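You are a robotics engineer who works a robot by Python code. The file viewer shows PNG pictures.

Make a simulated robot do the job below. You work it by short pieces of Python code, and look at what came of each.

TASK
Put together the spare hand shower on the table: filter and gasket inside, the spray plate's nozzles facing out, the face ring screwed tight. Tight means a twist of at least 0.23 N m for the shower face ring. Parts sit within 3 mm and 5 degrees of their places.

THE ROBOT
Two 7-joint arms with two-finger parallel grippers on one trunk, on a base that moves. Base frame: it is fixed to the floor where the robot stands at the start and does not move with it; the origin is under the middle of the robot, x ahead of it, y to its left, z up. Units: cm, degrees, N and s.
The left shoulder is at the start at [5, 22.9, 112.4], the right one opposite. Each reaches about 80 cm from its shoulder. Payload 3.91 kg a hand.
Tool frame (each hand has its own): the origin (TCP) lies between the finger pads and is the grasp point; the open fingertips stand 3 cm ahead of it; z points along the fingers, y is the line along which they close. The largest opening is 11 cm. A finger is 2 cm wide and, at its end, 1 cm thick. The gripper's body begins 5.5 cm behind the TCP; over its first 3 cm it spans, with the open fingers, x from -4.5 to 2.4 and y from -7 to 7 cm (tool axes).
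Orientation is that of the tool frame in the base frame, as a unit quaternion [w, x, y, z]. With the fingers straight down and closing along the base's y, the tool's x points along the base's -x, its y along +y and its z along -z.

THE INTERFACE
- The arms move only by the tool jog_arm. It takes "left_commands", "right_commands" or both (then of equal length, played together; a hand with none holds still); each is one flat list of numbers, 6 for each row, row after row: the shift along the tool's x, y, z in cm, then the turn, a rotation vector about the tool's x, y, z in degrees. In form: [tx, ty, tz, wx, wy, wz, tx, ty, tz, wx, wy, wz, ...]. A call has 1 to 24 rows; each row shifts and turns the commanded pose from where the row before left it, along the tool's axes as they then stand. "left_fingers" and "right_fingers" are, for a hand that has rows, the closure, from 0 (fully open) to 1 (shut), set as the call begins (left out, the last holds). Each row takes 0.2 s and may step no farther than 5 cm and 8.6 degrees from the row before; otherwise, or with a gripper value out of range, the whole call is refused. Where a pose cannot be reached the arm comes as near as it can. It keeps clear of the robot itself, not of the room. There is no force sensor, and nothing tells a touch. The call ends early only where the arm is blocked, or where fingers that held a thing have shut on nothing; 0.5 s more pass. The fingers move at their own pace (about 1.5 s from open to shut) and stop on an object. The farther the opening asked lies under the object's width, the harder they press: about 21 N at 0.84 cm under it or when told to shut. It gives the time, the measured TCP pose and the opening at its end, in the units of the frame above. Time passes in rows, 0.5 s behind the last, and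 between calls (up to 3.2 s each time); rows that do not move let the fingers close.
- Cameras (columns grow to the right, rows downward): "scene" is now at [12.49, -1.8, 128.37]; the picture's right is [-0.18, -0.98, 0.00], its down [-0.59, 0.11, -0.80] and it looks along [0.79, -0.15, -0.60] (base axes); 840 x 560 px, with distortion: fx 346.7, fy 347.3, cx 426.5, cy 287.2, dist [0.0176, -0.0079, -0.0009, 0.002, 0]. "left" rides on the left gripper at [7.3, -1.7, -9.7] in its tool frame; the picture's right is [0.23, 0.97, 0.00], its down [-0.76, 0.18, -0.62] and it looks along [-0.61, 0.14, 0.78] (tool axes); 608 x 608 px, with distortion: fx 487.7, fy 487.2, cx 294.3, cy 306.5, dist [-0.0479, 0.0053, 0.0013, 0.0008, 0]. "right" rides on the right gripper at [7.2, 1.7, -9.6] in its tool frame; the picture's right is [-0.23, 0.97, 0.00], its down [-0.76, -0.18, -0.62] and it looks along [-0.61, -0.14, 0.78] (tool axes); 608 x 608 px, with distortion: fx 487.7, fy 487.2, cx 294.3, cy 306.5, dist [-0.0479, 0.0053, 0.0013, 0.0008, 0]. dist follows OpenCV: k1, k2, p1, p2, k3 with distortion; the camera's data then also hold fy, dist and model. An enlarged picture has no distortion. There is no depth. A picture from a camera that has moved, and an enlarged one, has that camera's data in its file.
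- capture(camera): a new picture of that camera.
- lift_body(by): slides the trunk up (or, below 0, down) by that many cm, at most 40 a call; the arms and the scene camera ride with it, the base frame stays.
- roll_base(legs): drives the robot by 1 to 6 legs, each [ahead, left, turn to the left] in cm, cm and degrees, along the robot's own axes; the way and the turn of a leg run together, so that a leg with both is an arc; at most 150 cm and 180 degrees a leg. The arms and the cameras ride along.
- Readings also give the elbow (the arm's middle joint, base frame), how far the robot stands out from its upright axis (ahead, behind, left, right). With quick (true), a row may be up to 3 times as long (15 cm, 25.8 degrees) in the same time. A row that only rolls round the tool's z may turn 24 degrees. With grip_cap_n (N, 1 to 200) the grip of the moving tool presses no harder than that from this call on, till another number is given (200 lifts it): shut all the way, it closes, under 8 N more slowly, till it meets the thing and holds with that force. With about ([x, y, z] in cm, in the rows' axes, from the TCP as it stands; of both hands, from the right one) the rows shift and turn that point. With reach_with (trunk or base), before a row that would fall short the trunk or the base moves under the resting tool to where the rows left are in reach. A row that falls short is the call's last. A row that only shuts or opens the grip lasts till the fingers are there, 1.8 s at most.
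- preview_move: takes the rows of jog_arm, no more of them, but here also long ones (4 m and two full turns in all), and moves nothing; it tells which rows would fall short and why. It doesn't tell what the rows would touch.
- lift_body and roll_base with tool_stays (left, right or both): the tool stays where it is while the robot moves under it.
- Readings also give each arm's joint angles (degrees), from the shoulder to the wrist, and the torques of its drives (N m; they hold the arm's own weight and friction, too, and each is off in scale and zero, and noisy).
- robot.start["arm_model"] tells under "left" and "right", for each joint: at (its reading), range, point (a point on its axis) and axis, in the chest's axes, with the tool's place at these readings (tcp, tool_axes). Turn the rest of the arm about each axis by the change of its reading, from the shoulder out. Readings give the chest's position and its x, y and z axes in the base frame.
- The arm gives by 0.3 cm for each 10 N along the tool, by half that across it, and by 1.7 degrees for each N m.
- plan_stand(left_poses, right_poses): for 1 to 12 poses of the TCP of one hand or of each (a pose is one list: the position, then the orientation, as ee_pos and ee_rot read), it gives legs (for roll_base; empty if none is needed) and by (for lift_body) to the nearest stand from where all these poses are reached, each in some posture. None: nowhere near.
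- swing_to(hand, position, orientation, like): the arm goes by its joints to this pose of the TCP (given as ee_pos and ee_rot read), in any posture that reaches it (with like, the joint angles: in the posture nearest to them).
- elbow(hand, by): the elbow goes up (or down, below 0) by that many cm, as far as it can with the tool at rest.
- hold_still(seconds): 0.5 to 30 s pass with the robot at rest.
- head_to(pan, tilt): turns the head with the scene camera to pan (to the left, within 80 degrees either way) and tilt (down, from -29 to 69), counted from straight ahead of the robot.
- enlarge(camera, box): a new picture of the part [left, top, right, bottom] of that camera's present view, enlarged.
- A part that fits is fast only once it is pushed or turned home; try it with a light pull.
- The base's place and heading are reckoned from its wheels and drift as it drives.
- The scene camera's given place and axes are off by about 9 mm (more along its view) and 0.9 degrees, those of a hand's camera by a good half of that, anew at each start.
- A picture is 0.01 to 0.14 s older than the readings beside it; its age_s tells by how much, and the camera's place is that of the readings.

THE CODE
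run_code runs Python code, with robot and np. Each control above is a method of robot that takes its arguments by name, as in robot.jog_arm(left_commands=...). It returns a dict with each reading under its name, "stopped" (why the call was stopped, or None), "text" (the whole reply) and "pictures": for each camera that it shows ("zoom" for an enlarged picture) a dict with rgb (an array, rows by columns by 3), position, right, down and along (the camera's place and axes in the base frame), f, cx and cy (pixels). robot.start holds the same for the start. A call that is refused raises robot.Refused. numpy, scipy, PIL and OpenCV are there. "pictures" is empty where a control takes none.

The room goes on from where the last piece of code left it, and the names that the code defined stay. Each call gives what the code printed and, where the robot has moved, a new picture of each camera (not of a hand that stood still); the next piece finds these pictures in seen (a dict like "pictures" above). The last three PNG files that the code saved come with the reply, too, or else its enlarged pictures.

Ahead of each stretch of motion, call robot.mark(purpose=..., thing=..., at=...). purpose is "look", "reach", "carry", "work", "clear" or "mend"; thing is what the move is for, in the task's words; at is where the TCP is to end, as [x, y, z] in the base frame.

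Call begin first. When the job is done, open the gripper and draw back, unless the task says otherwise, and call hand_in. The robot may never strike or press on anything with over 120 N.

Request:
begin()

```text
The code runs in /workdir/runs/start0.
t: 0.0
left_ee_pos: [41.38, -4.96, 118.76]
left_ee_rot: [0.0, 0.0, 1.0, 0.0]
left_width: 10.98
left_joint angles: [118.6, 1.4, -80.4, 69.6, -65.6, 108.3, -105.4]
left_joint torques: [12.05, 1.94, 4.11, -1.92, -0.07, 0.11, -0.16]
left_elbow: [32.06, 21.54, 127.62]
right_ee_pos: [34.15, -33.85, 117.08]
right_ee_rot: [0.0, 0.0, 1.0, 0.0]
right_width: 11.02
right_joint angles: [-4.4, 124.5, 29.1, 107.8, -49.7, 98.3, -148.6]
right_joint torques: [6.88, 6.84, 5.54, -3.44, -0.1, -0.03, -0.03]
right_elbow: [8.03, -47.64, 130.73]
trunk travel left (down, up): [-34.4, 15.9]
robot x, y, heading: [0.09, -0.01, -0.0]
stands out: [45.9, 29.5, 29.5, 55.3]
chest position: [-0.17, -0.07, 112.46]
chest axes: [[1.0, 0.0, 0.0], [0.0, 1.0, 0.0], [0.0, 0.0, 1.0]]
head pan, tilt: [-10.6, 36.8]
at 0 s; pictures: scene, right, left
```

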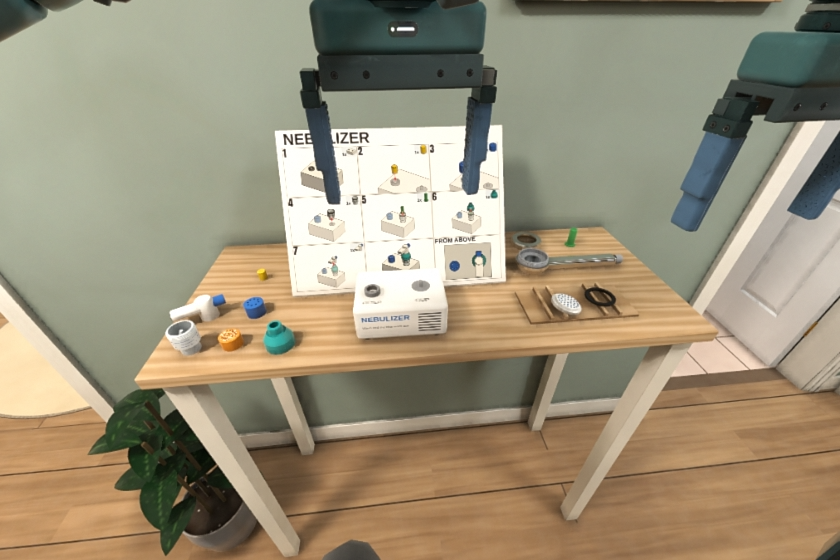

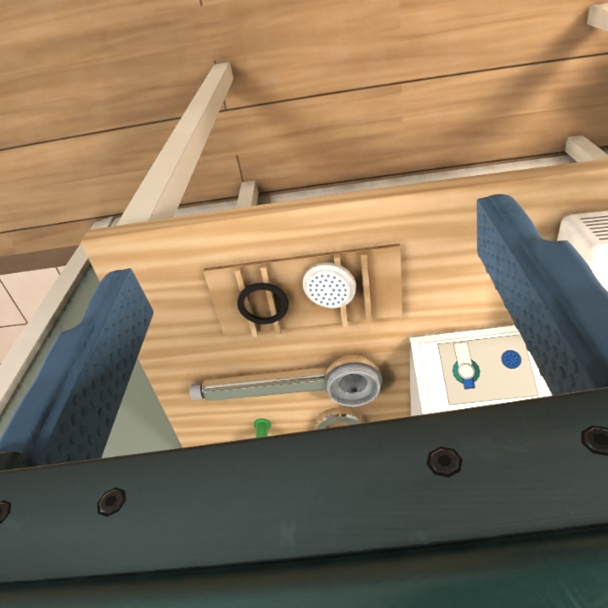

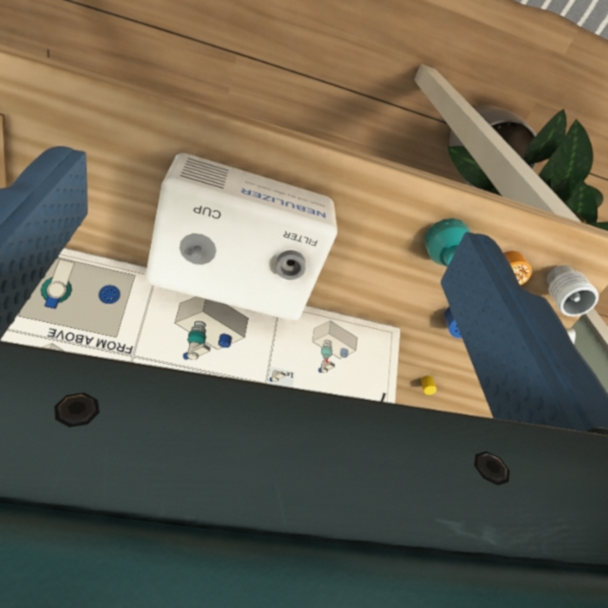

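```python
import pickle, json
from PIL import Image
print(robot.start.keys())
print(robot.start['arm_model'])
for k,v in robot.start['pictures'].items():
    print(k,{a:b for a,b in v.items() if a!='rgb'})
z1=robot.enlarge(camera='scene',box=[495,205,655,335])
print(z1['text'])
Image.fromarray(z1['pictures']['zoom']['rgb']).save('z1.png')
z2=robot.enlarge(camera='right',box=[180,225,420,465])
Image.fromarray(z2['pictures']['zoom']['rgb']).save('z2.png')
print({a:b for a,b in z2['pictures']['zoom'].items() if a!='rgb'})
```

```text
dict_keys(['stopped', 'text', 't', 'left_ee_pos', 'left_ee_rot', 'left_width', 'left_joint angles', 'left_joint torques', 'left_elbow', 'right_ee_pos', 'right_ee_rot', 'right_width', 'right_joint angles', 'right_joint torques', 'right_elbow', 'trunk travel left (down, up)', 'robot x, y, heading', 'stands out', 'chest position', 'chest axes', 'head pan, tilt', 'pictures', 'arm_model'])
{'left': {'at': [118.55, 1.4, -80.43, 69.57, -65.56, 108.32, -105.37], 'range': [[-66.0, 170.0], [-23.0, 147.0], [-147.0, 147.0], [2.0, 144.0], [-164.0, 164.0], [-115.0, 115.0], [-172.0, 172.0]], 'point': [[5.0, 16.46, 0.0], [5.0, 22.9, 0.0], [13.17, 23.13, 4.44], [32.11, 21.69, 15.13], [36.21, 13.63, 18.93], [41.35, -5.04, 25.35], [41.35, -5.04, 19.85]], 'axis': [[0.0, -1.0, 0.0], [-0.4779, 0.0, 0.8784], [-0.8781, -0.0244, -0.4778], [0.4749, -0.1662, -0.8642], [-0.252, 0.9152, -0.3145], [0.9641, 0.2654, -0.0001], [0.0, 0.0001, 1.0]], 'slides': [False, False, False, False, False, False, False], 'tcp': [41.35, -5.04, 6.35], 'tool_axes': [[-1.0, -0.0004, 0.0], [-0.0004, 1.0, -0.0001], [0.0, -0.0001, -1.0]]}, 'right': {'at': [-4.35, 124.51, 29.11, 107.85, -49.71, 98.27, -148.62], 'range': [[-66.0, 170.0], [-23.0, 147.0], [-147.0, 147.0], [2.0, 144.0], [-164.0, 164.0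], [-115.0, 115.0], [-172.0, 172.0]], 'point': [[5.0, -16.46, 0.0], [5.0, -22.9, 0.0], [5.4, -30.56, 5.25], [8.14, -47.89, 18.18], [16.88, -44.35, 20.84], [34.12, -33.85, 23.78], [34.12, -33.85, 18.28]], 'axis': [[0.0, -1.0, 0.0], [-0.9971, 0.0, 0.0759], [0.043, -0.824, 0.5649], [-0.4304, 0.495, 0.7548], [0.845, 0.5149, 0.1441], [-0.5203, 0.854, -0.0001], [0.0003, 0.0, -1.0]], 'slides': [False, False, False, False, False, False, False], 'tcp': [34.13, -33.85, 4.78], 'tool_axes': [[-1.0, 0.0004, -0.0003], [0.0004, 1.0, 0.0], [0.0003, 0.0, -1.0]]}}
scene {'position': array([ 12.49,  -1.8 , 128.37]), 'right': array([-0.1843, -0.9829,  0.    ]), 'down': array([-0.5886,  0.1104, -0.8009]), 'along': array([ 0.7872, -0.1476, -0.5988]), 'f': 346.7, 'cx': 426.5, 'cy': 287.2, 'fy': 347.3, 'dist': array([ 0.0176, -0.0079, -0.0009,  0.002 ,  0.    ]), 'model': 'radial', 'age_s': 0.028}
right {'position': array([ 26.98, -32.31, 126.72]), 'right': array([ 0.2265,  0.974 , -0.001 ]), 'down': array([ 0.7617, -0.1766,  0.6234]), 'along': array([ 0.607 , -0.142 , -0.7819]), 'f': 487.7, 'cx': 294.3, 'cy': 306.5, 'fy': 487.2, 'dist': array([-0.0479,  0.0053,  0.0013,  0.0008,  0.    ]), 'model': 'radial', 'age_s': 0.044}
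left {'position': array([ 34.08,  -6.8 , 128.4 ]), 'right': array([-2.275e-01,  9.738e-01,  4.000e-04]), 'down': array([0.7611, 0.1775, 0.624 ]), 'along': array([ 0.6075,  0.1421, -0.7815]), 'f': 487.7, 'cx': 294.3, 'cy': 306.5, 'fy': 487.2, 'dist': array([-0.0479,  0.0053,  0.0013,  0.0008,  0.    ]), 'model': 'radial', 'age_s': 0.043}
4.36 times; it has an f, cx and cy of its own
{'position': array([ 26.98, -32.31, 126.72]), 'right': array([ 0.2265,  0.974 , -0.001 ]), 'down': array([ 0.7617, -0.1766,  0.6234]), 'along': array([ 0.607 , -0.142 , -0.7819]), 'f': 1226.6, 'cx': 289.7, 'cy': 206.2, 'age_s': 0.044}
at 0 s; pictures: z1.png, z2.png
```

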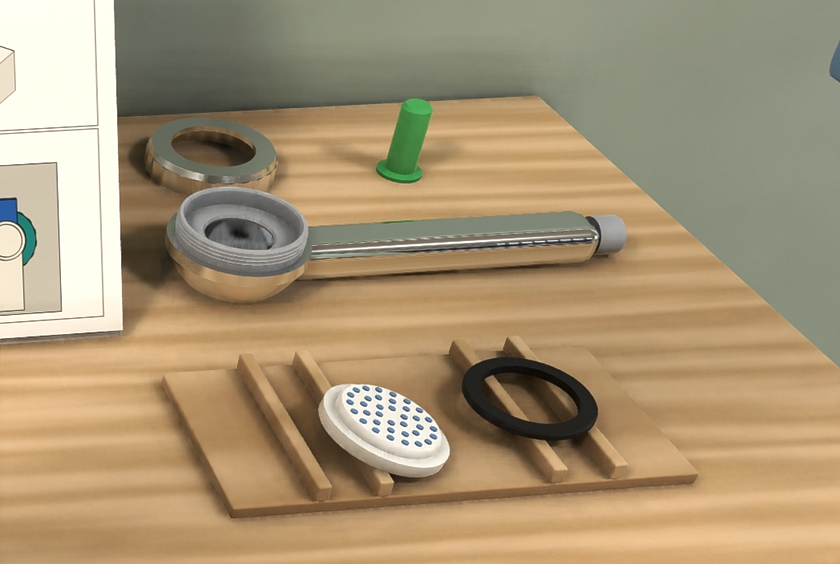

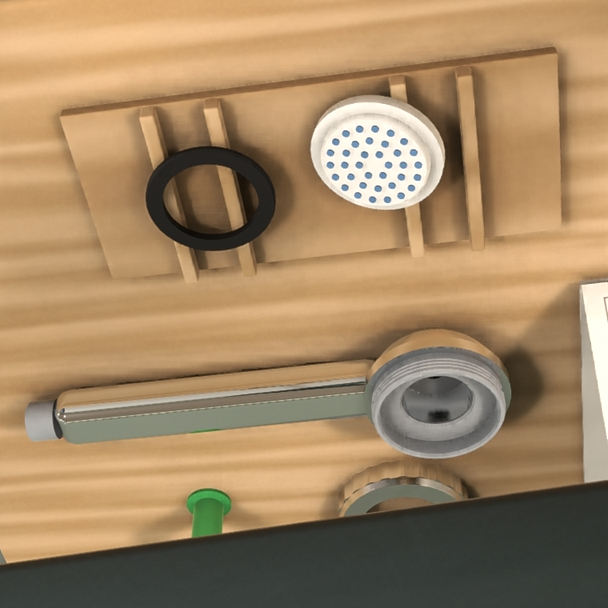

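```python
Z={}
def zoom(cam,box,name):
    z=robot.enlarge(camera=cam,box=box)
    p=z['pictures']['zoom']; Z[name]=p
    Image.fromarray(p['rgb']).save(name+'.png')
    print(name,p['rgb'].shape,{a:b for a,b in p.items() if a!='rgb'})
    return p
Z['z1']=z1['pictures']['zoom'];Z['z2']=z2['pictures']['zoom']
zoom('scene',[505,222,595,282],'s_head')
zoom('right',[310,340,400,430],'r_head')
zoom('scene',[540,275,630,335],'s_tray')
```

```text
s_head (564, 840, 3) {'position': array([ 12.49,  -1.8 , 128.37]), 'right': array([-0.1843, -0.9829,  0.    ]), 'down': array([-0.5886,  0.1104, -0.8009]), 'along': array([ 0.7872, -0.1476, -0.5988]), 'f': 3266.4, 'cx': -737.3, 'cy': 612.0, 'age_s': 0.028}
r_head (608, 608, 3) {'position': array([ 26.98, -32.31, 126.72]), 'right': array([ 0.2265,  0.974 , -0.001 ]), 'down': array([ 0.7617, -0.1766,  0.6234]), 'along': array([ 0.607 , -0.142 , -0.7819]), 'f': 3274.7, 'cx': -105.1, 'cy': -225.1, 'age_s': 0.044}
s_tray (564, 840, 3) {'position': array([ 12.49,  -1.8 , 128.37]), 'right': array([-0.1843, -0.9829,  0.    ]), 'down': array([-0.5886,  0.1104, -0.8009]), 'along': array([ 0.7872, -0.1476, -0.5988]), 'f': 3276.1, 'cx': -1067.7, 'cy': 114.0, 'age_s': 0.028}
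at 0 s; pictures: s_head.png, r_head.png, s_tray.png
```

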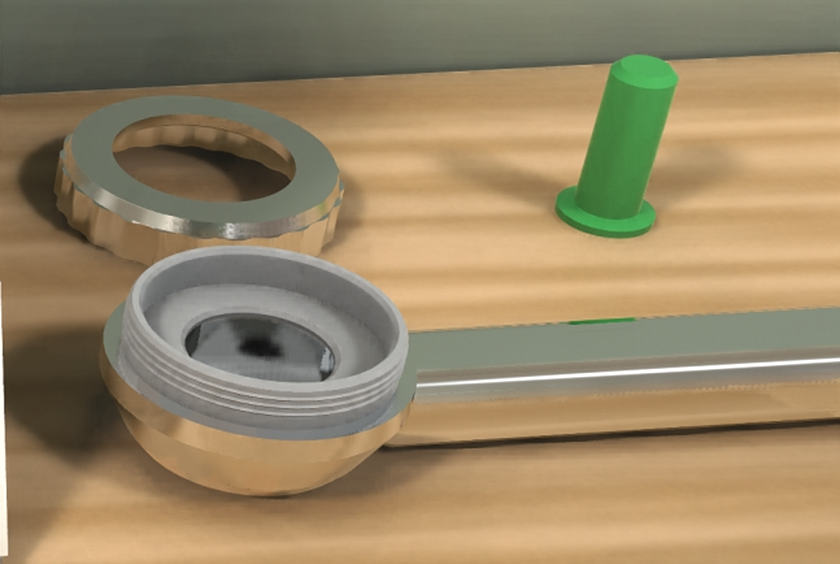

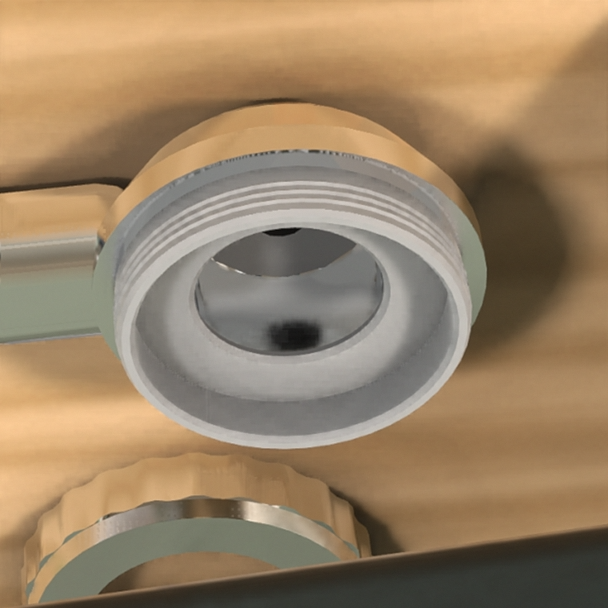

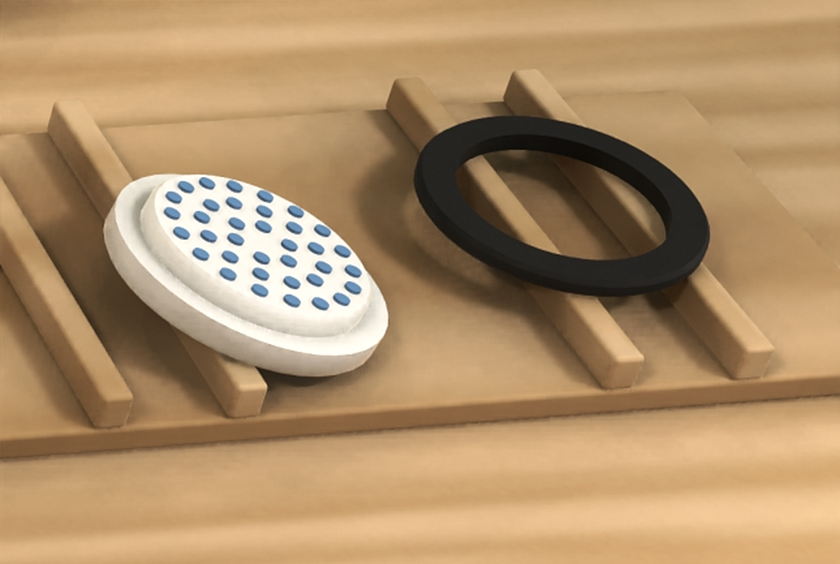

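```python
zoom('scene',[585,240,645,280],'s_end')
zoom('right',[180,360,280,460],'r_end')
zoom('right',[290,245,380,335],'r_plate')
```

```text
s_end (564, 840, 3) {'position': array([ 12.49,  -1.8 , 128.37]), 'right': array([-0.1843, -0.9829,  0.    ]), 'down': array([-0.5886,  0.1104, -0.8009]), 'along': array([ 0.7872, -0.1476, -0.5988]), 'f': 4917.6, 'cx': -2232.0, 'cy': 663.9, 'age_s': 0.028}
r_end (608, 608, 3) {'position': array([ 26.98, -32.31, 126.72]), 'right': array([ 0.2265,  0.974 , -0.001 ]), 'down': array([ 0.7617, -0.1766,  0.6234]), 'along': array([ 0.607 , -0.142 , -0.7819]), 'f': 2935.0, 'cx': 693.5, 'cy': -322.7, 'age_s': 0.044}
r_plate (608, 608, 3) {'position': array([ 26.98, -32.31, 126.72]), 'right': array([ 0.2265,  0.974 , -0.001 ]), 'down': array([ 0.7617, -0.1766,  0.6234]), 'along': array([ 0.607 , -0.142 , -0.7819]), 'f': 3284.0, 'cx': 29.1, 'cy': 415.8, 'age_s': 0.044}
at 0 s; pictures: s_end.png, r_end.png, r_plate.png
```

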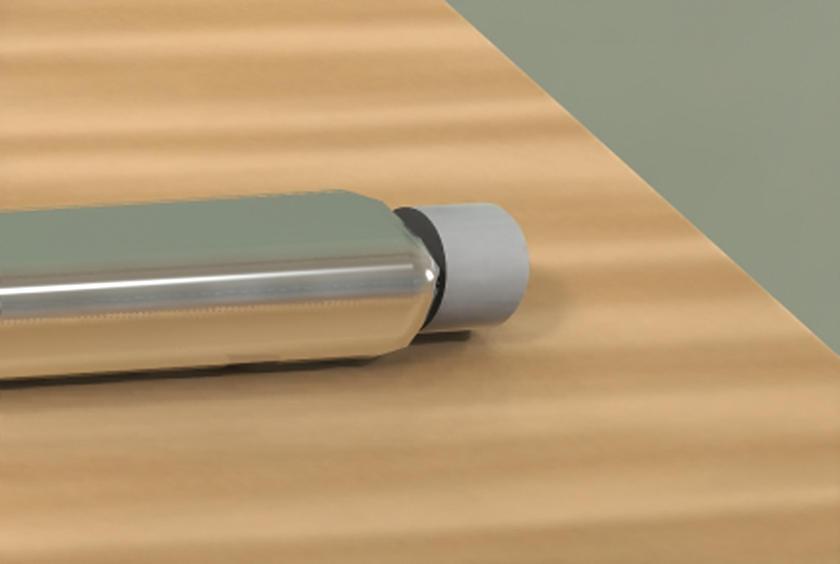

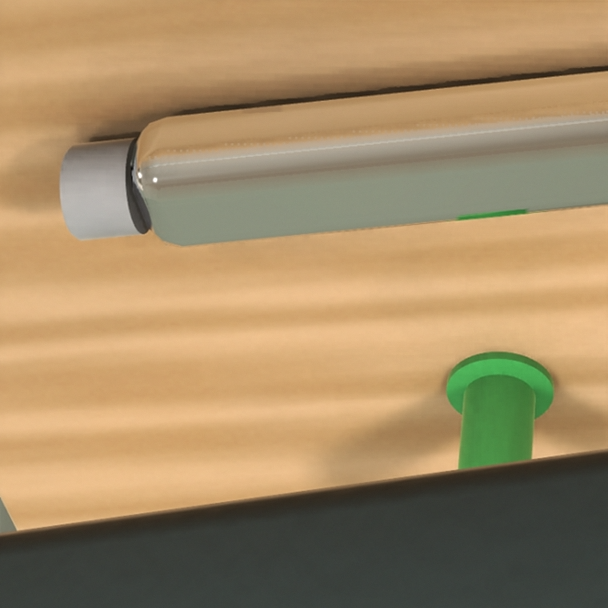

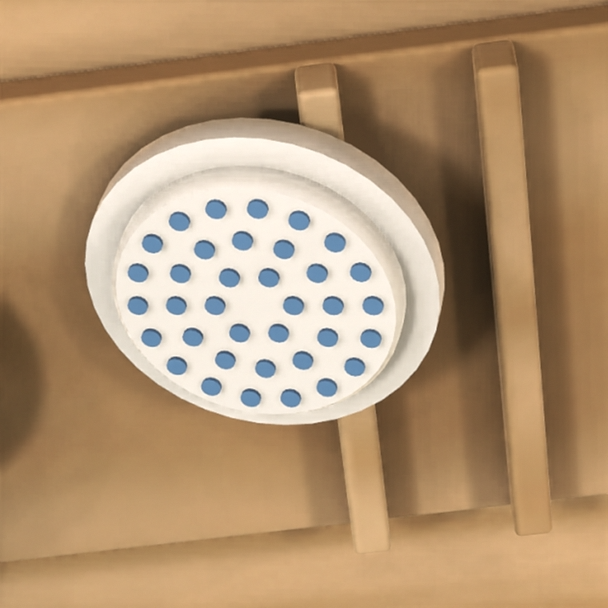

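```python
import cv2
from scipy.spatial.transform import Rotation as Rot
from scipy.optimize import least_squares
np.set_printoptions(precision=3,suppress=True,linewidth=160)
def camR(p):
    R=np.stack([p['right'],p['down'],p['along']],1)
    u,s,vt=np.linalg.svd(R); return u@vt
def Kof(p): return np.array([[p['f'],0,p['cx']],[0,p.get('fy',p['f']),p['cy']],[0,0,1.]])
def norm_uv(p,uv):
    uv=np.array(uv,float).reshape(-1,1,2)
    return cv2.undistortPoints(uv,Kof(p),np.array(p.get('dist',np.zeros(5)),float)).reshape(-1,2)
def ray(p,uv):
    n=norm_uv(p,uv)[0]; d=camR(p)@np.array([n[0],n[1],1]); return np.array(p['position'],float),d/np.linalg.norm(d)
def proj(p,X):
    X=np.array(X,float).reshape(-1,3); Xc=(X-p['position'])@camR(p)
    uv,_=cv2.projectPoints(Xc,np.zeros(3),np.zeros(3),Kof(p),np.array(p.get('dist',np.zeros(5)),float)); return uv.reshape(-1,2)
def tri(obs):
    A=np.zeros((3,3));b=np.zeros(3);rs=[]
    for p,uv in obs:
        o,d=ray(p,uv);M=np.eye(3)-np.outer(d,d);A+=M;b+=M@o;rs.append((o,M))
    X=np.linalg.solve(A,b); return X,[round(float(np.linalg.norm(M@(X-o))),2) for o,M in rs]
def onz(p,uv,z):
    o,d=ray(p,uv); return o+d*(z-o[2])/d[2]
print('tray near-left',tri([(Z['z1'],(232,517)),(Z['z2'],(556,47))]))
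print('tray near-right',tri([(Z['z1'],(697,482)),(Z['z2'],(62,110))]))
print('tray far-left',tri([(Z['z1'],(163,375)),(Z['z2'],(562,229))]))
print('tray far-right',tri([(Z['z1'],(592,347)),(Z['z2'],(111,279))]))
print('head rim c',tri([(Z['s_head'],(268,320)),(Z['r_head'],(294,329))]))
print('filter base',tri([(Z['s_head'],(606,208)),(Z['r_end'],(500,391))]))
print('plate c',tri([(Z['s_tray'],(262,243)),(Z['r_plate'],(254,305))]))
print('gasket c',tri([(Z['z1'],(530,396)),(Z['z2'],(211,200))]))
print('handle end',tri([(Z['s_end'],(525,265)),(Z['r_end'],(62,192))]))
S0=robot.start['pictures']['scene'];R0=robot.start['pictures']['right'];L0=robot.start['pictures']['left']
print('table corner',tri([(S0,(717,333)),(R0,(82,238))]))
print('cup hole',tri([(S0,(421,286)),(L0,(198,249))]))
```

```text
tray near-left (array([ 52.911, -27.975,  86.852]), [0.17, 0.17])
tray near-right (array([ 50.765, -46.828,  87.669]), [0.03, 0.03])
tray far-left (array([ 61.691, -28.585,  87.23 ]), [0.24, 0.24])
tray far-right (array([ 59.001, -47.469,  88.334]), [0.09, 0.09])
head rim c (array([ 68.826, -35.112,  90.063]), [0.33, 0.33])
filter base (array([ 75.837, -47.774,  87.574]), [0.38, 0.38])
plate c (array([ 55.104, -35.497,  89.167]), [0.18, 0.18])
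gasket c (array([ 55.488, -42.059,  88.974]), [0.18, 0.18])
handle end (array([ 65.896, -53.672,  89.168]), [0.21, 0.21])
table corner (array([ 45.059, -57.05 ,  87.266]), [0.0, 0.0])
cup hole (array([55.453, -9.255, 95.987]), [0.27, 0.27])
at 0 s; pictures: none, as the robot has not moved
```

```python
zoom('scene',[270,120,520,300],'s_sheet')
zoom('scene',[155,260,305,360],'s_left')
zoom('scene',[200,320,260,360],'s_orange')
```

```text
s_sheet (564, 840, 3) {'position': array([ 12.49,  -1.8 , 128.37]), 'right': array([-0.184, -0.983,  0.   ]), 'down': array([-0.589,  0.11 , -0.801]), 'along': array([ 0.787, -0.148, -0.599]), 'f': 1093.0, 'cx': 519.5, 'cy': 523.8, 'age_s': 0.028}
s_left (564, 840, 3) {'position': array([ 12.49,  -1.8 , 128.37]), 'right': array([-0.184, -0.983,  0.   ]), 'down': array([-0.589,  0.11 , -0.801]), 'along': array([ 0.787, -0.148, -0.599]), 'f': 1951.9, 'cx': 1523.9, 'cy': 153.8, 'age_s': 0.028}
s_orange (564, 840, 3) {'position': array([ 12.49,  -1.8 , 128.37]), 'right': array([-0.184, -0.983,  0.   ]), 'down': array([-0.589,  0.11 , -0.801]), 'along': array([ 0.787, -0.148, -0.599]), 'f': 4883.7, 'cx': 3184.0, 'cy': -460.1, 'age_s': 0.028}
at 0 s; pictures: s_sheet.png, s_left.png, s_orange.png
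```

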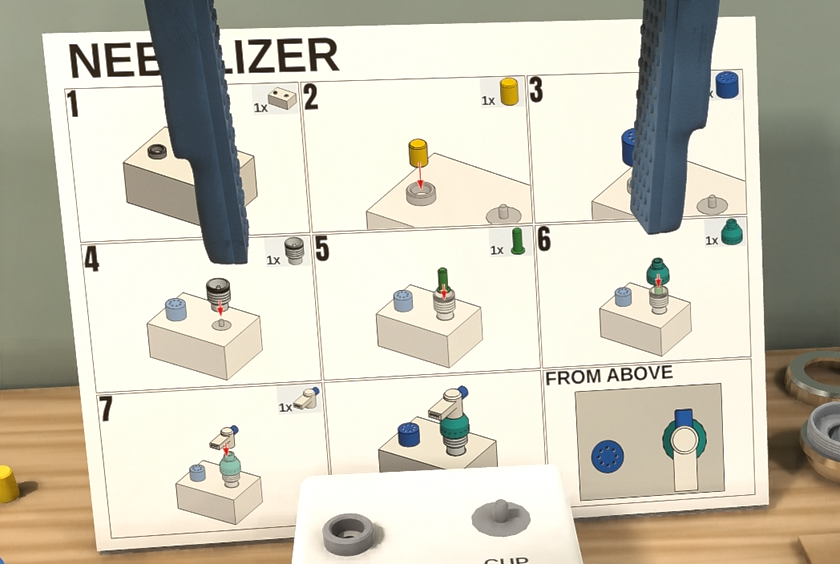

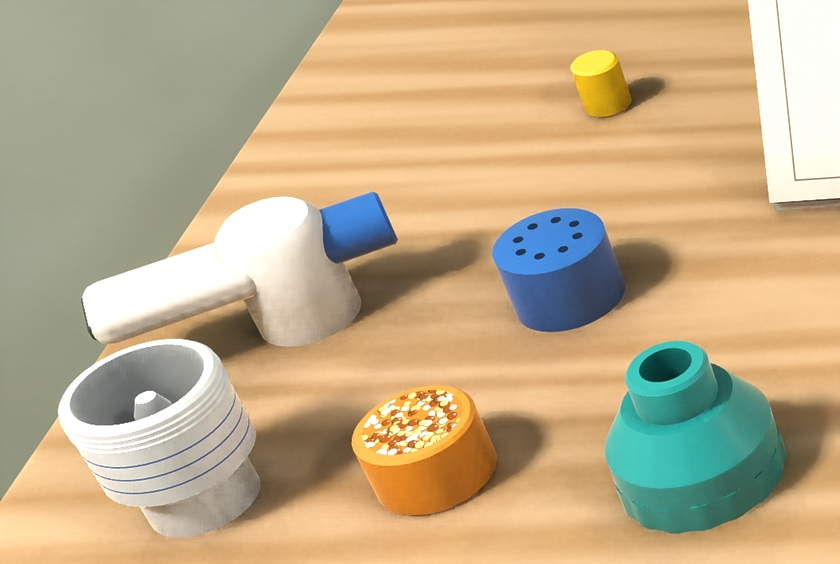

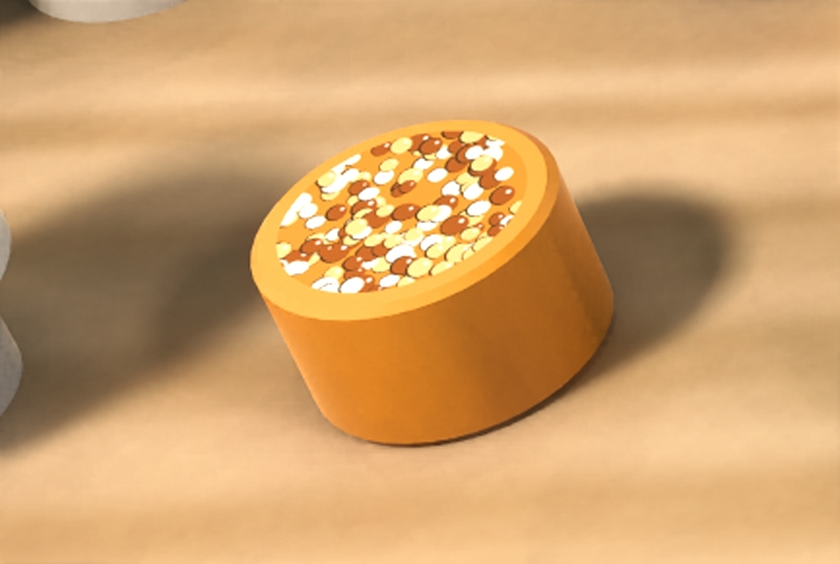

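```python
zoom('scene',[280,50,520,210],'s_lgrip')
zoom('left',[0,130,180,310],'l_f1')
zoom('left',[425,215,605,395],'l_f2')
```

```text
s_lgrip (564, 840, 3) {'position': array([ 12.49,  -1.8 , 128.37]), 'right': array([-0.184, -0.983,  0.   ]), 'down': array([-0.589,  0.11 , -0.801]), 'along': array([ 0.787, -0.148, -0.599]), 'f': 1216.3, 'cx': 513.2, 'cy': 828.7, 'age_s': 0.028}
l_f1 (608, 608, 3) {'position': array([ 34.08,  -6.8 , 128.4 ]), 'right': array([-0.228,  0.974,  0.   ]), 'down': array([0.761, 0.177, 0.624]), 'along': array([ 0.608,  0.142, -0.781]), 'f': 1581.1, 'cx': 979.7, 'cy': 592.9, 'age_s': 0.043}
l_f2 (608, 608, 3) {'position': array([ 34.08,  -6.8 , 128.4 ]), 'right': array([-0.228,  0.974,  0.   ]), 'down': array([0.761, 0.177, 0.624]), 'along': array([ 0.608,  0.142, -0.781]), 'f': 1595.0, 'cx': -428.8, 'cy': 310.1, 'age_s': 0.043}
at 0 s; pictures: s_lgrip.png, l_f1.png, l_f2.png
```

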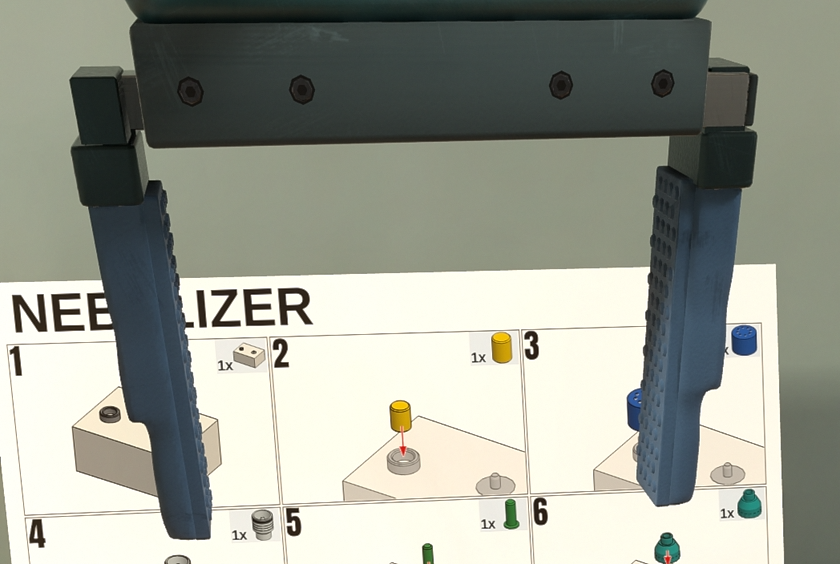

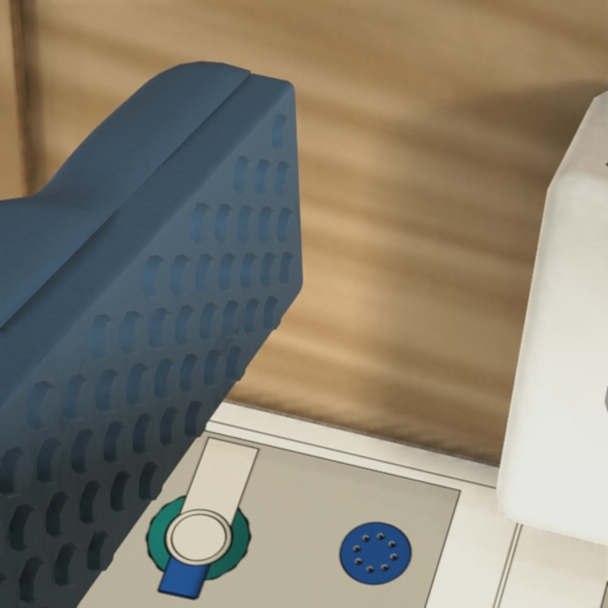

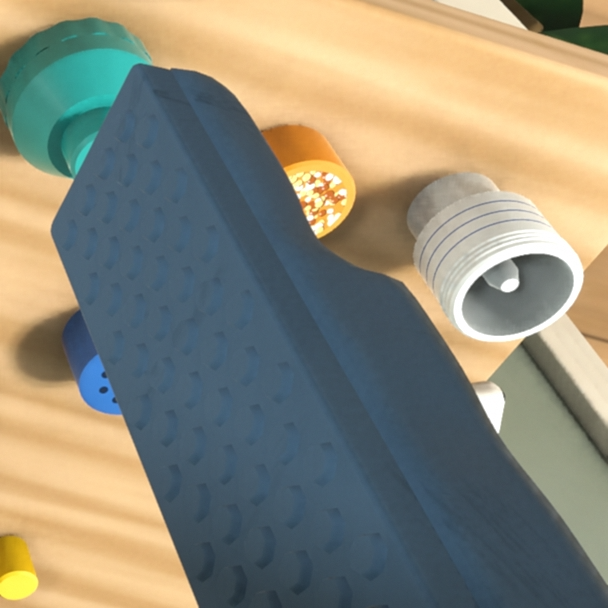

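```python
def qR(q): return Rot.from_quat([q[1],q[2],q[3],q[0]]).as_matrix()
def Rq(R):
    q=Rot.from_matrix(R).as_quat(); return [q[3],q[0],q[1],q[2]]
st=robot.start
PL=np.array(st['left_ee_pos']);RL=qR(st['left_ee_rot'])
PR=np.array(st['right_ee_pos']);RR=qR(st['right_ee_rot'])
print('cam in tool L',RL.T@(L0['position']-PL),'\n',RL.T@camR(L0))
print('cam in tool R',RR.T@(R0['position']-PR),'\n',RR.T@camR(R0))
for nm,uv in [('l_f1',(293,84)),('l_f1',(303,287)),('l_f2',(135,66)),('l_f2',(51,229))]:
    X=onz(Z[nm],uv,PL[2]-3); print(nm,RL.T@(X-PL))
for y in(-5.5,5.5):
  for x in(1,-1):
    print(x,y,proj(Z['s_lgrip'],PL+RL@np.array([x,y,3])), proj(Z['l_f1' if y<0 else 'l_f2'],PL+RL@np.array([x,y,3])))
print('cup pin',tri([(Z['s_left'],(146,398)),(Z['l_f2'],(510,285))]))
print('yellow top',tri([(Z['s_left'],(594,62)),(Z['l_f2'],(18,585))]))
print('orange top',tri([(Z['s_left'],(411,424)),(Z['l_f2'],(311,201))]))
print('sheet BR',tri([(Z['z1'],(123,331)),(Z['z2'],(580,283))]))
zoom('right',[0,250,180,430],'r_f1')
zoom('right',[428,180,608,360],'r_f2')
zoom('scene',[660,20,840,250],'s_rgrip')
```

```text
cam in tool L [ 7.3  -1.84 -9.64] 
 [[ 0.227 -0.761 -0.608]
 [ 0.974  0.178  0.142]
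 [-0.    -0.624  0.781]]
cam in tool R [ 7.17  1.54 -9.64] 
 [[-0.227 -0.762 -0.607]
 [ 0.974 -0.177 -0.142]
 [ 0.001 -0.623  0.782]]
l_f1 [ 1.365 -6.187  3.   ]
l_f1 [-0.511 -6.168  3.   ]
l_f2 [1.38 4.78 3.  ]
l_f2 [-0.479  4.784  3.   ]
1 -5.5 [[646.419 541.393]] [[379.937 144.23 ]]
-1 -5.5 [[626.082 511.125]] [[380.599 349.214]]
1 5.5 [[202.87  576.039]] [[188.731 116.65 ]]
-1 5.5 [[204.179 542.397]] [[ 96.284 283.453]]
cup pin (array([55.351, 26.315, 92.431]), [0.54, 0.54])
yellow top (array([71.953, 18.58 , 91.01 ]), [0.56, 0.56])
orange top (array([54.693, 20.141, 91.072]), [0.49, 0.49])
sheet BR (array([ 65.105, -28.062,  87.184]), [0.33, 0.33])
r_f1 (608, 608, 3) {'position': array([ 26.98, -32.31, 126.72]), 'right': array([ 0.227,  0.974, -0.001]), 'down': array([ 0.762, -0.177,  0.623]), 'along': array([ 0.607, -0.142, -0.782]), 'f': 1594.2, 'cx': 982.8, 'cy': 192.7, 'age_s': 0.044}
r_f2 (608, 608, 3) {'position': array([ 26.98, -32.31, 126.72]), 'right': array([ 0.227,  0.974, -0.001]), 'down': array([ 0.762, -0.177,  0.623]), 'along': array([ 0.607, -0.142, -0.782]), 'f': 1589.1, 'cx': -437.1, 'cy': 427.1, 'age_s': 0.044}
s_rgrip (564, 840, 3) {'position': array([ 12.49,  -1.8 , 128.37]), 'right': array([-0.184, -0.983,  0.   ]), 'down': array([-0.589,  0.11 , -0.801]), 'along': array([ 0.787, -0.148, -0.599]), 'f': 861.1, 'cx': -236.5, 'cy': 654.2, 'age_s': 0.028}
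at 0 s; pictures: r_f1.png, r_f2.png, s_rgrip.png
```

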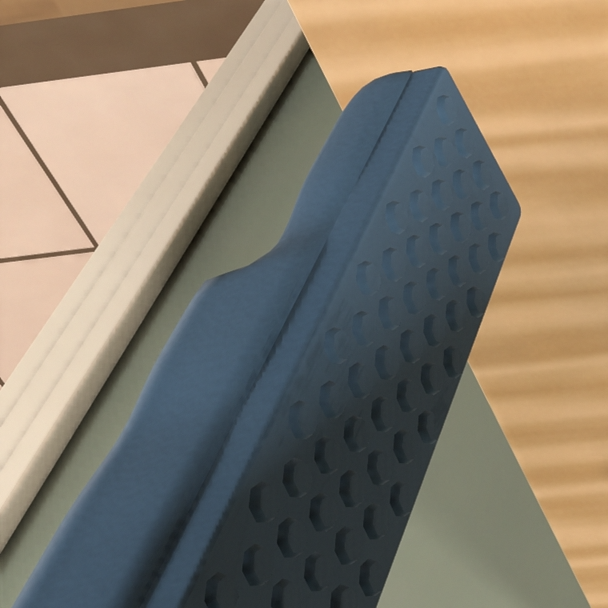

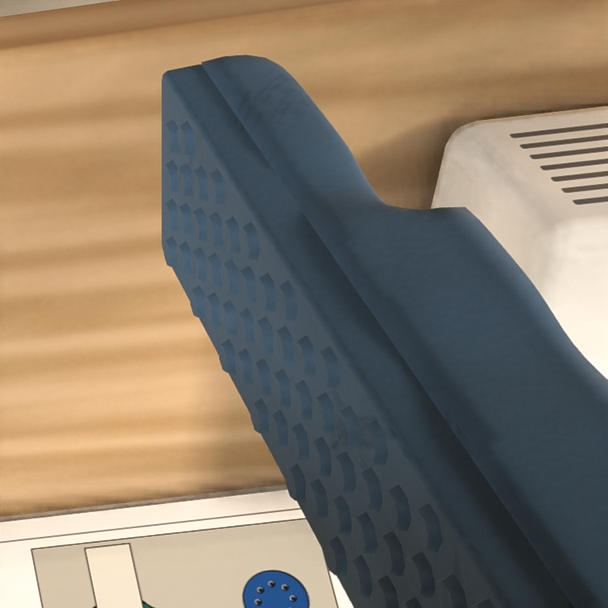

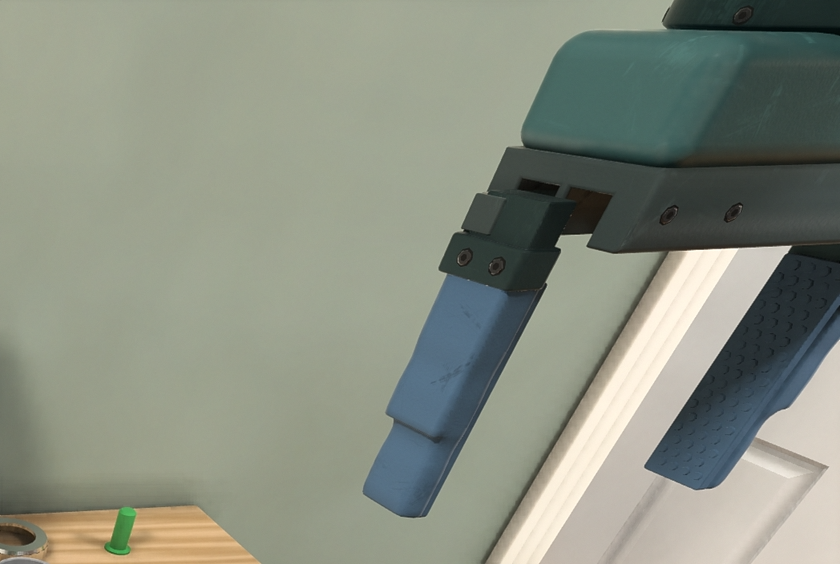

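```python
for nm,uv in [('r_f1',(443,67)),('r_f1',(521,211)),('r_f2',(163,73)),('r_f2',(162,257))]:
    X=onz(Z[nm],uv,PR[2]-3); print(nm,RR.T@(X-PR))
zoom('scene',[345,230,510,340],'s_neb')
zoom('left',[20,130,350,460],'l_neb')
zoom('right',[400,200,608,420],'r_neb')
```

```text
r_f1 [ 0.015 -5.427  3.   ]
r_f1 [-1.809 -5.415  3.   ]
r_f2 [-0.004  5.179  3.   ]
r_f2 [-1.925  5.174  3.   ]
s_neb (564, 840, 3) {'position': array([ 12.49,  -1.8 , 128.37]), 'right': array([-0.184, -0.983,  0.   ]), 'down': array([-0.589,  0.11 , -0.801]), 'along': array([ 0.787, -0.148, -0.599]), 'f': 1766.7, 'cx': 415.5, 'cy': 293.0, 'age_s': 0.028}
l_neb (608, 608, 3) {'position': array([ 34.08,  -6.8 , 128.4 ]), 'right': array([-0.228,  0.974,  0.   ]), 'down': array([0.761, 0.177, 0.624]), 'along': array([ 0.608,  0.142, -0.781]), 'f': 878.0, 'cx': 506.4, 'cy': 326.1, 'age_s': 0.043}
r_neb (608, 608, 3) {'position': array([ 26.98, -32.31, 126.72]), 'right': array([ 0.227,  0.974, -0.001]), 'down': array([ 0.762, -0.177,  0.623]), 'along': array([ 0.607, -0.142, -0.782]), 'f': 1318.4, 'cx': -272.2, 'cy': 295.3, 'age_s': 0.044}
at 0 s; pictures: s_neb.png, l_neb.png, r_neb.png
```

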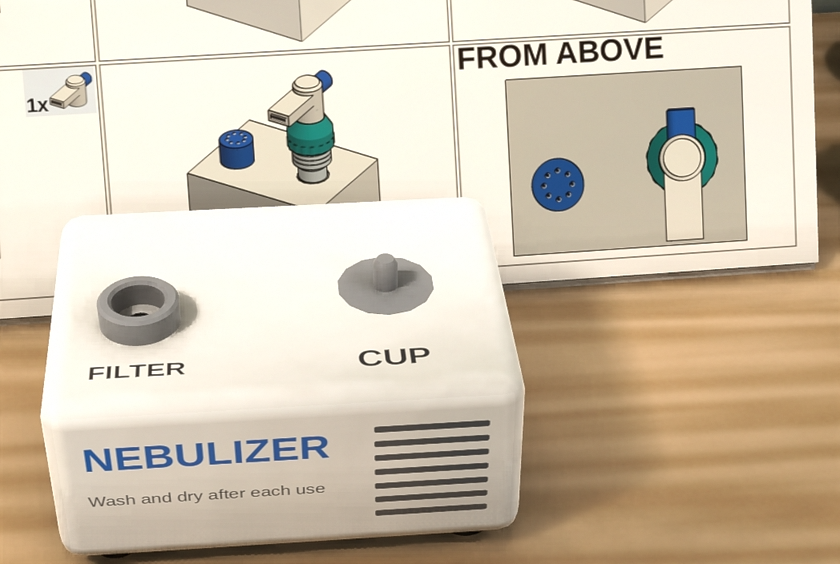

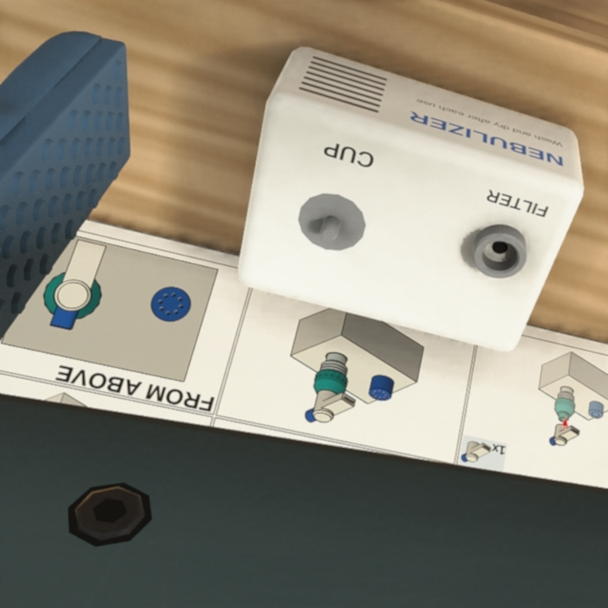

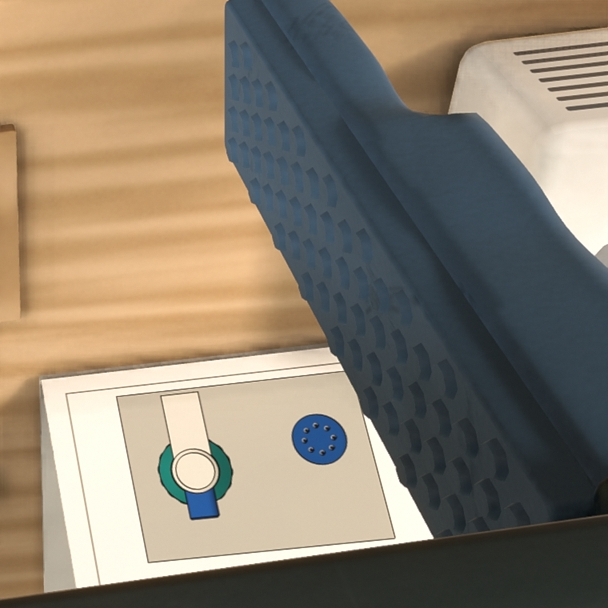

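```python
Z['S0']=S0;Z['L0']=L0;Z['R0']=R0
def camof(n):
    if n in('z1',):return 'scene'
    if n in('z2',):return 'right'
    return {'s':'scene','l':'left','r':'right'}[n[0].lower()]
for n,p in Z.items(): p['cam']=camof(n); p['st']=0
OBS={ 
 'bluecap':[('s_neb',(558,184.5)),('l_neb',(171,303.5)),('r_neb',(319.5,439)),('l_f1',(375.5,553))],
 'mouthc':[('s_neb',(682,157)),('l_neb',(73.5,295)),('r_neb',(196,470)),('l_f1',(199,538))],
 'gTL':[('s_neb',(505.5,80)),('l_neb',(190,380)),('r_neb',(395,538))],
 'gTR':[('s_neb',(741,66.5)),('r_neb',(148,562))],
 'gBR':[('s_neb',(747,240)),('r_neb',(117,396))],
 'gBL':[('s_neb',(514,255.5)),('l_neb',(217.5,269.5)),('l_f1',(460,491))],
 'fBR':[('s_neb',(796.5,246)),('r_neb',(66,393))],
 'vent1':[('s_neb',(375,430.5)),('l_neb',(379,112))],
 'vent2':[('s_neb',(489,423)),('l_neb',(300,89)),('r_neb',(567,109))],
 'vent3':[('s_neb',(487,506)),('l_neb',(315,57)),('r_neb',(515,53))],
 'vent4':[('s_neb',(376.5,513.5)),('l_neb',(386,79))],
 'cupdisc':[('s_neb',(385.5,286)),('l_neb',(331.5,222))],
 'filtc':[('s_neb',(137.5,298.5)),('l_neb',(501.5,255))],
 'cuppin':[('s_left',(146,397)),('l_f2',(510,285))],
 'yellow':[('s_left',(594,62)),('l_f2',(18,585))],
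 'trayNL':[('z1',(232,517)),('z2',(556,47))],
 'trayNR':[('z1',(697,482)),('z2',(62,110))],
 'trayFL':[('z1',(163,375)),('z2',(562,229)),('r_neb',(21,319))],
 'trayFR':[('z1',(592,347)),('z2',(111,279))],
 'headc':[('s_head',(268,320)),('r_head',(294,329))],
 'pegb':[('s_head',(606,208)),('r_end',(500,391))],
 'platec':[('s_tray',(262,243)),('r_plate',(254,305))],
 'gasketc':[('z1',(530,396)),('z2',(211,200))],
}
# finger corners: (picture, uv, hand pose, width, sx, sy)
FOBS=[('l_f1',(293,84),PL,RL,11,1,-1),('l_f1',(303,287),PL,RL,11,-1,-1),('l_f2',(135,66),PL,RL,11,1,1),('l_f2',(51,229),PL,RL,11,-1,1),
('r_f1',(443,67),PR,RR,11,1,-1),('r_f1',(521,211),PR,RR,11,-1,-1),('r_f2',(163,73),PR,RR,11,1,1),('r_f2',(162,257),PR,RR,11,-1,1),
('s_lgrip',(660,505),PL,RL,11,1,-1),('s_lgrip',(637,477),PL,RL,11,-1,-1),('s_lgrip',(210,538),PL,RL,11,1,1),
('s_rgrip',(645,467),PR,RR,11,-1,-1),('s_rgrip',(697,490),PR,RR,11,1,-1),('s_rgrip',(426,515),PR,RR,11,1,1)]
CAL={c:np.zeros(6) for c in('scene','left','right')}
def corr(p,c):
    R=camR(p); q=dict(p); q['position']=np.array(p['position'])+R@c[:3]; R2=R@Rot.from_rotvec(np.radians(c[3:])).as_matrix()
    q['right'],q['down'],q['along']=R2.T; return q
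def C(n): 
    p=Z[n]; return corr(p,CAL[p['cam']])
def res_ang(q,uv,X):
    n=norm_uv(q,uv)[0]; Xc=(X-q['position'])@camR(q); return Xc[:2]/Xc[2]-n
names=list(OBS)
X0=np.array([tri([(Z[n],uv) for n,uv in OBS[k]])[0] for k in names])
def f(x):
    cal={'scene':x[0:6],'left':x[6:12],'right':x[12:18]}; hw=x[18]; X=x[19:].reshape(-1,3)
    Q={n:corr(p,cal[p['cam']]) for n,p in Z.items()}
    r=[]
    for k,Xk in zip(names,X):
        for n,uv in OBS[k]: r+=list(res_ang(Q[n],uv,Xk)/0.001)
    for n,uv,P,R,w,sx,sy in FOBS:
        r+=list(res_ang(Q[n],uv,P+R@np.array([sx*hw,sy*w/2,3]))/(0.004 if n[0]=='s' else 0.002))
    r+=list(x[0:3]/0.6)+list(x[3:6]/0.6)+list(x[6:9]/0.4)+list(x[9:12]/0.35)+list(x[12:15]/0.4)+list(x[15:18]/0.35)
    return np.array(r)
sol=least_squares(f,np.r_[np.zeros(18),0.95,X0.ravel()],loss='soft_l1')
x=sol.x;print(x[:18].reshape(3,6),x[18],sol.cost)
cov=np.linalg.inv(sol.jac.T@sol.jac);print(np.sqrt(np.diag(cov))[:18].reshape(3,6))
CAL={'scene':x[0:6],'left':x[6:12],'right':x[12:18]}
for k,Xk in zip(names,x[19:].reshape(-1,3)):print(k,Xk)
print(f(x)[-46:])
```

```text
[[-0.174  0.72  -0.419 -0.601 -0.098 -0.173]
 [ 0.556  0.429  0.293 -0.154  0.058  0.124]
 [ 0.008 -0.672 -1.129 -0.003 -0.323 -0.107]] 0.9479110798235941 20.70316378365026
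[[0.155 0.172 0.17  0.289 0.23  0.122]
 [0.07  0.07  0.04  0.266 0.234 0.128]
 [0.077 0.072 0.043 0.245 0.245 0.123]]
bluecap [ 67.889 -17.646  89.056]
mouthc [ 67.925 -22.675  89.717]
gTL [ 70.248 -15.839  92.545]
gTR [ 69.557 -25.324  92.62 ]
gBR [ 66.007 -25.064  86.707]
gBL [ 66.825 -15.715  86.582]
fBR [ 65.689 -27.08   86.374]
vent1 [52.875 -7.783 90.832]
vent2 [ 52.531 -11.388  90.879]
vent3 [ 52.497 -11.356  87.254]
vent4 [52.844 -7.824 87.216]
cupdisc [58.346 -9.135 92.273]
filtc [57.591 -0.91  93.45 ]
cuppin [57.54  29.381 89.255]
yellow [76.306 21.473 86.941]
trayNL [ 52.599 -27.855  85.527]
trayNR [ 51.    -47.781  85.627]
trayFL [ 61.738 -28.507  85.771]
trayFR [ 59.778 -48.549  86.168]
headc [ 69.518 -35.375  88.34 ]
pegb [ 77.662 -49.004  85.102]
platec [ 55.158 -35.715  87.581]
gasketc [ 55.839 -42.708  87.07 ]
[ 0.535  0.009 -0.093  0.259  0.068 -0.403 -0.377  0.232  0.163  0.335 -0.084  0.393 -0.134  0.169  0.178 -2.323 -1.171 -0.385 -0.391 -0.268  1.39  -0.637
  0.32   0.252  0.38   0.185  1.006  0.621 -0.29   1.2   -0.698 -1.002 -0.163 -0.288  1.391  1.073  0.733 -0.441  0.166  0.355  0.019 -1.679 -2.822 -0.009
 -0.922 -0.305]
at 0 s; pictures: none, as the robot has not moved
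```

```python
ZT=85.0
s=C('S0')
for nm,uv in [('NL',(135,377)),('NR',(717,333)),('FL',(226,244)),('FR',(604,227))]: print(nm,onz(s,uv,ZT))
for nm,uv in [('legNL',(290,555)),('legNR',(571,518)),('legFL',(308,453)),('legFR',(535,430)),('pot',(220,540)),('wall1',(400,437)),('wall2',(600,412)),('doorL',(660,400)),('doorR',(800,415))]: print(nm,onz(s,uv,0))
# sheet plane
Xs=dict(zip(names,x[19:].reshape(-1,3)))
Pp=np.array([Xs[k] for k in('gTL','gTR','gBR','gBL','fBR','bluecap','mouthc')]);c0=Pp.mean(0);nrm=np.linalg.svd(Pp-c0)[2][2];print(nrm)
def onplane(p,uv,c0,n):
    o,d=ray(p,uv);return o+d*((c0-o)@n)/(d@n)
for nm,uv in [('TL',(43,35)),('TR',(755,17)),('BR',(769,505)),('BL',(99,551))]: print('sheet',nm,onplane(C('s_sheet'),uv,c0,nrm))
print('filter top',onz(C('s_orange'),(404,216),ZT+1.8))
print('ring top',onz(C('s_head'),(203,159),ZT+1.6))
print('teal',onz(C('s_left'),(698,470),ZT+.3),'cup',onz(C('s_left'),(200,492),ZT),'blue',onz(C('s_left'),(570,293),ZT),'mouth',onz(C('s_left'),(308,310),ZT))
def topview(p,z,xr,yr,s=10):
    xs=np.arange(xr[1],xr[0],-1/s);ys=np.arange(yr[1],yr[0],-1/s)
    XX,YY=np.meshgrid(xs,ys,indexing='ij');uv=proj(p,np.stack([XX,YY,0*XX+z],-1)).reshape(XX.shape+(2,)).astype(np.float32)
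    return cv2.remap(p['rgb'],uv[...,0],uv[...,1],cv2.INTER_CUBIC)
Image.fromarray(topview(s,ZT,(35,100),(-70,45),9)).save('top.png')
print(robot.preview_move(left_commands=[-15,28,30,0,0,0])['text'])
```

```text
NL [52.999 35.961 85.   ]
NR [ 45.299 -58.693  85.   ]
FL [92.82  33.089 85.   ]
FR [ 84.312 -62.226  85.   ]
legNL [53.218 32.722  0.   ]
legNR [ 47.159 -55.644   0.   ]
legFL [84.301 30.061  0.   ]
legFR [ 77.744 -57.256   0.   ]
pot [61.102 54.582  0.   ]
wall1 [84.312 -4.516  0.   ]
wall2 [ 80.503 -86.902   0.   ]
doorL [  81.269 -115.048    0.   ]
doorR [  64.902 -165.731    0.   ]
[ 0.859 -0.07  -0.507]
sheet TL [ 84.03   13.591 111.863]
sheet TR [ 80.585 -28.98  111.943]
sheet BR [ 65.235 -27.939  85.766]
sheet BL [68.531 14.554 85.445]
filter top [57.824 23.222 86.8  ]
ring top [ 79.53  -38.457  86.6  ]
teal [55.945 15.286 85.3  ] cup [57.98  29.746 85.   ] blue [65.351 20.77  85.   ] mouth [66.01  29.056 85.   ]
every row is in reach
at 0 s; pictures: scene, top.png
```

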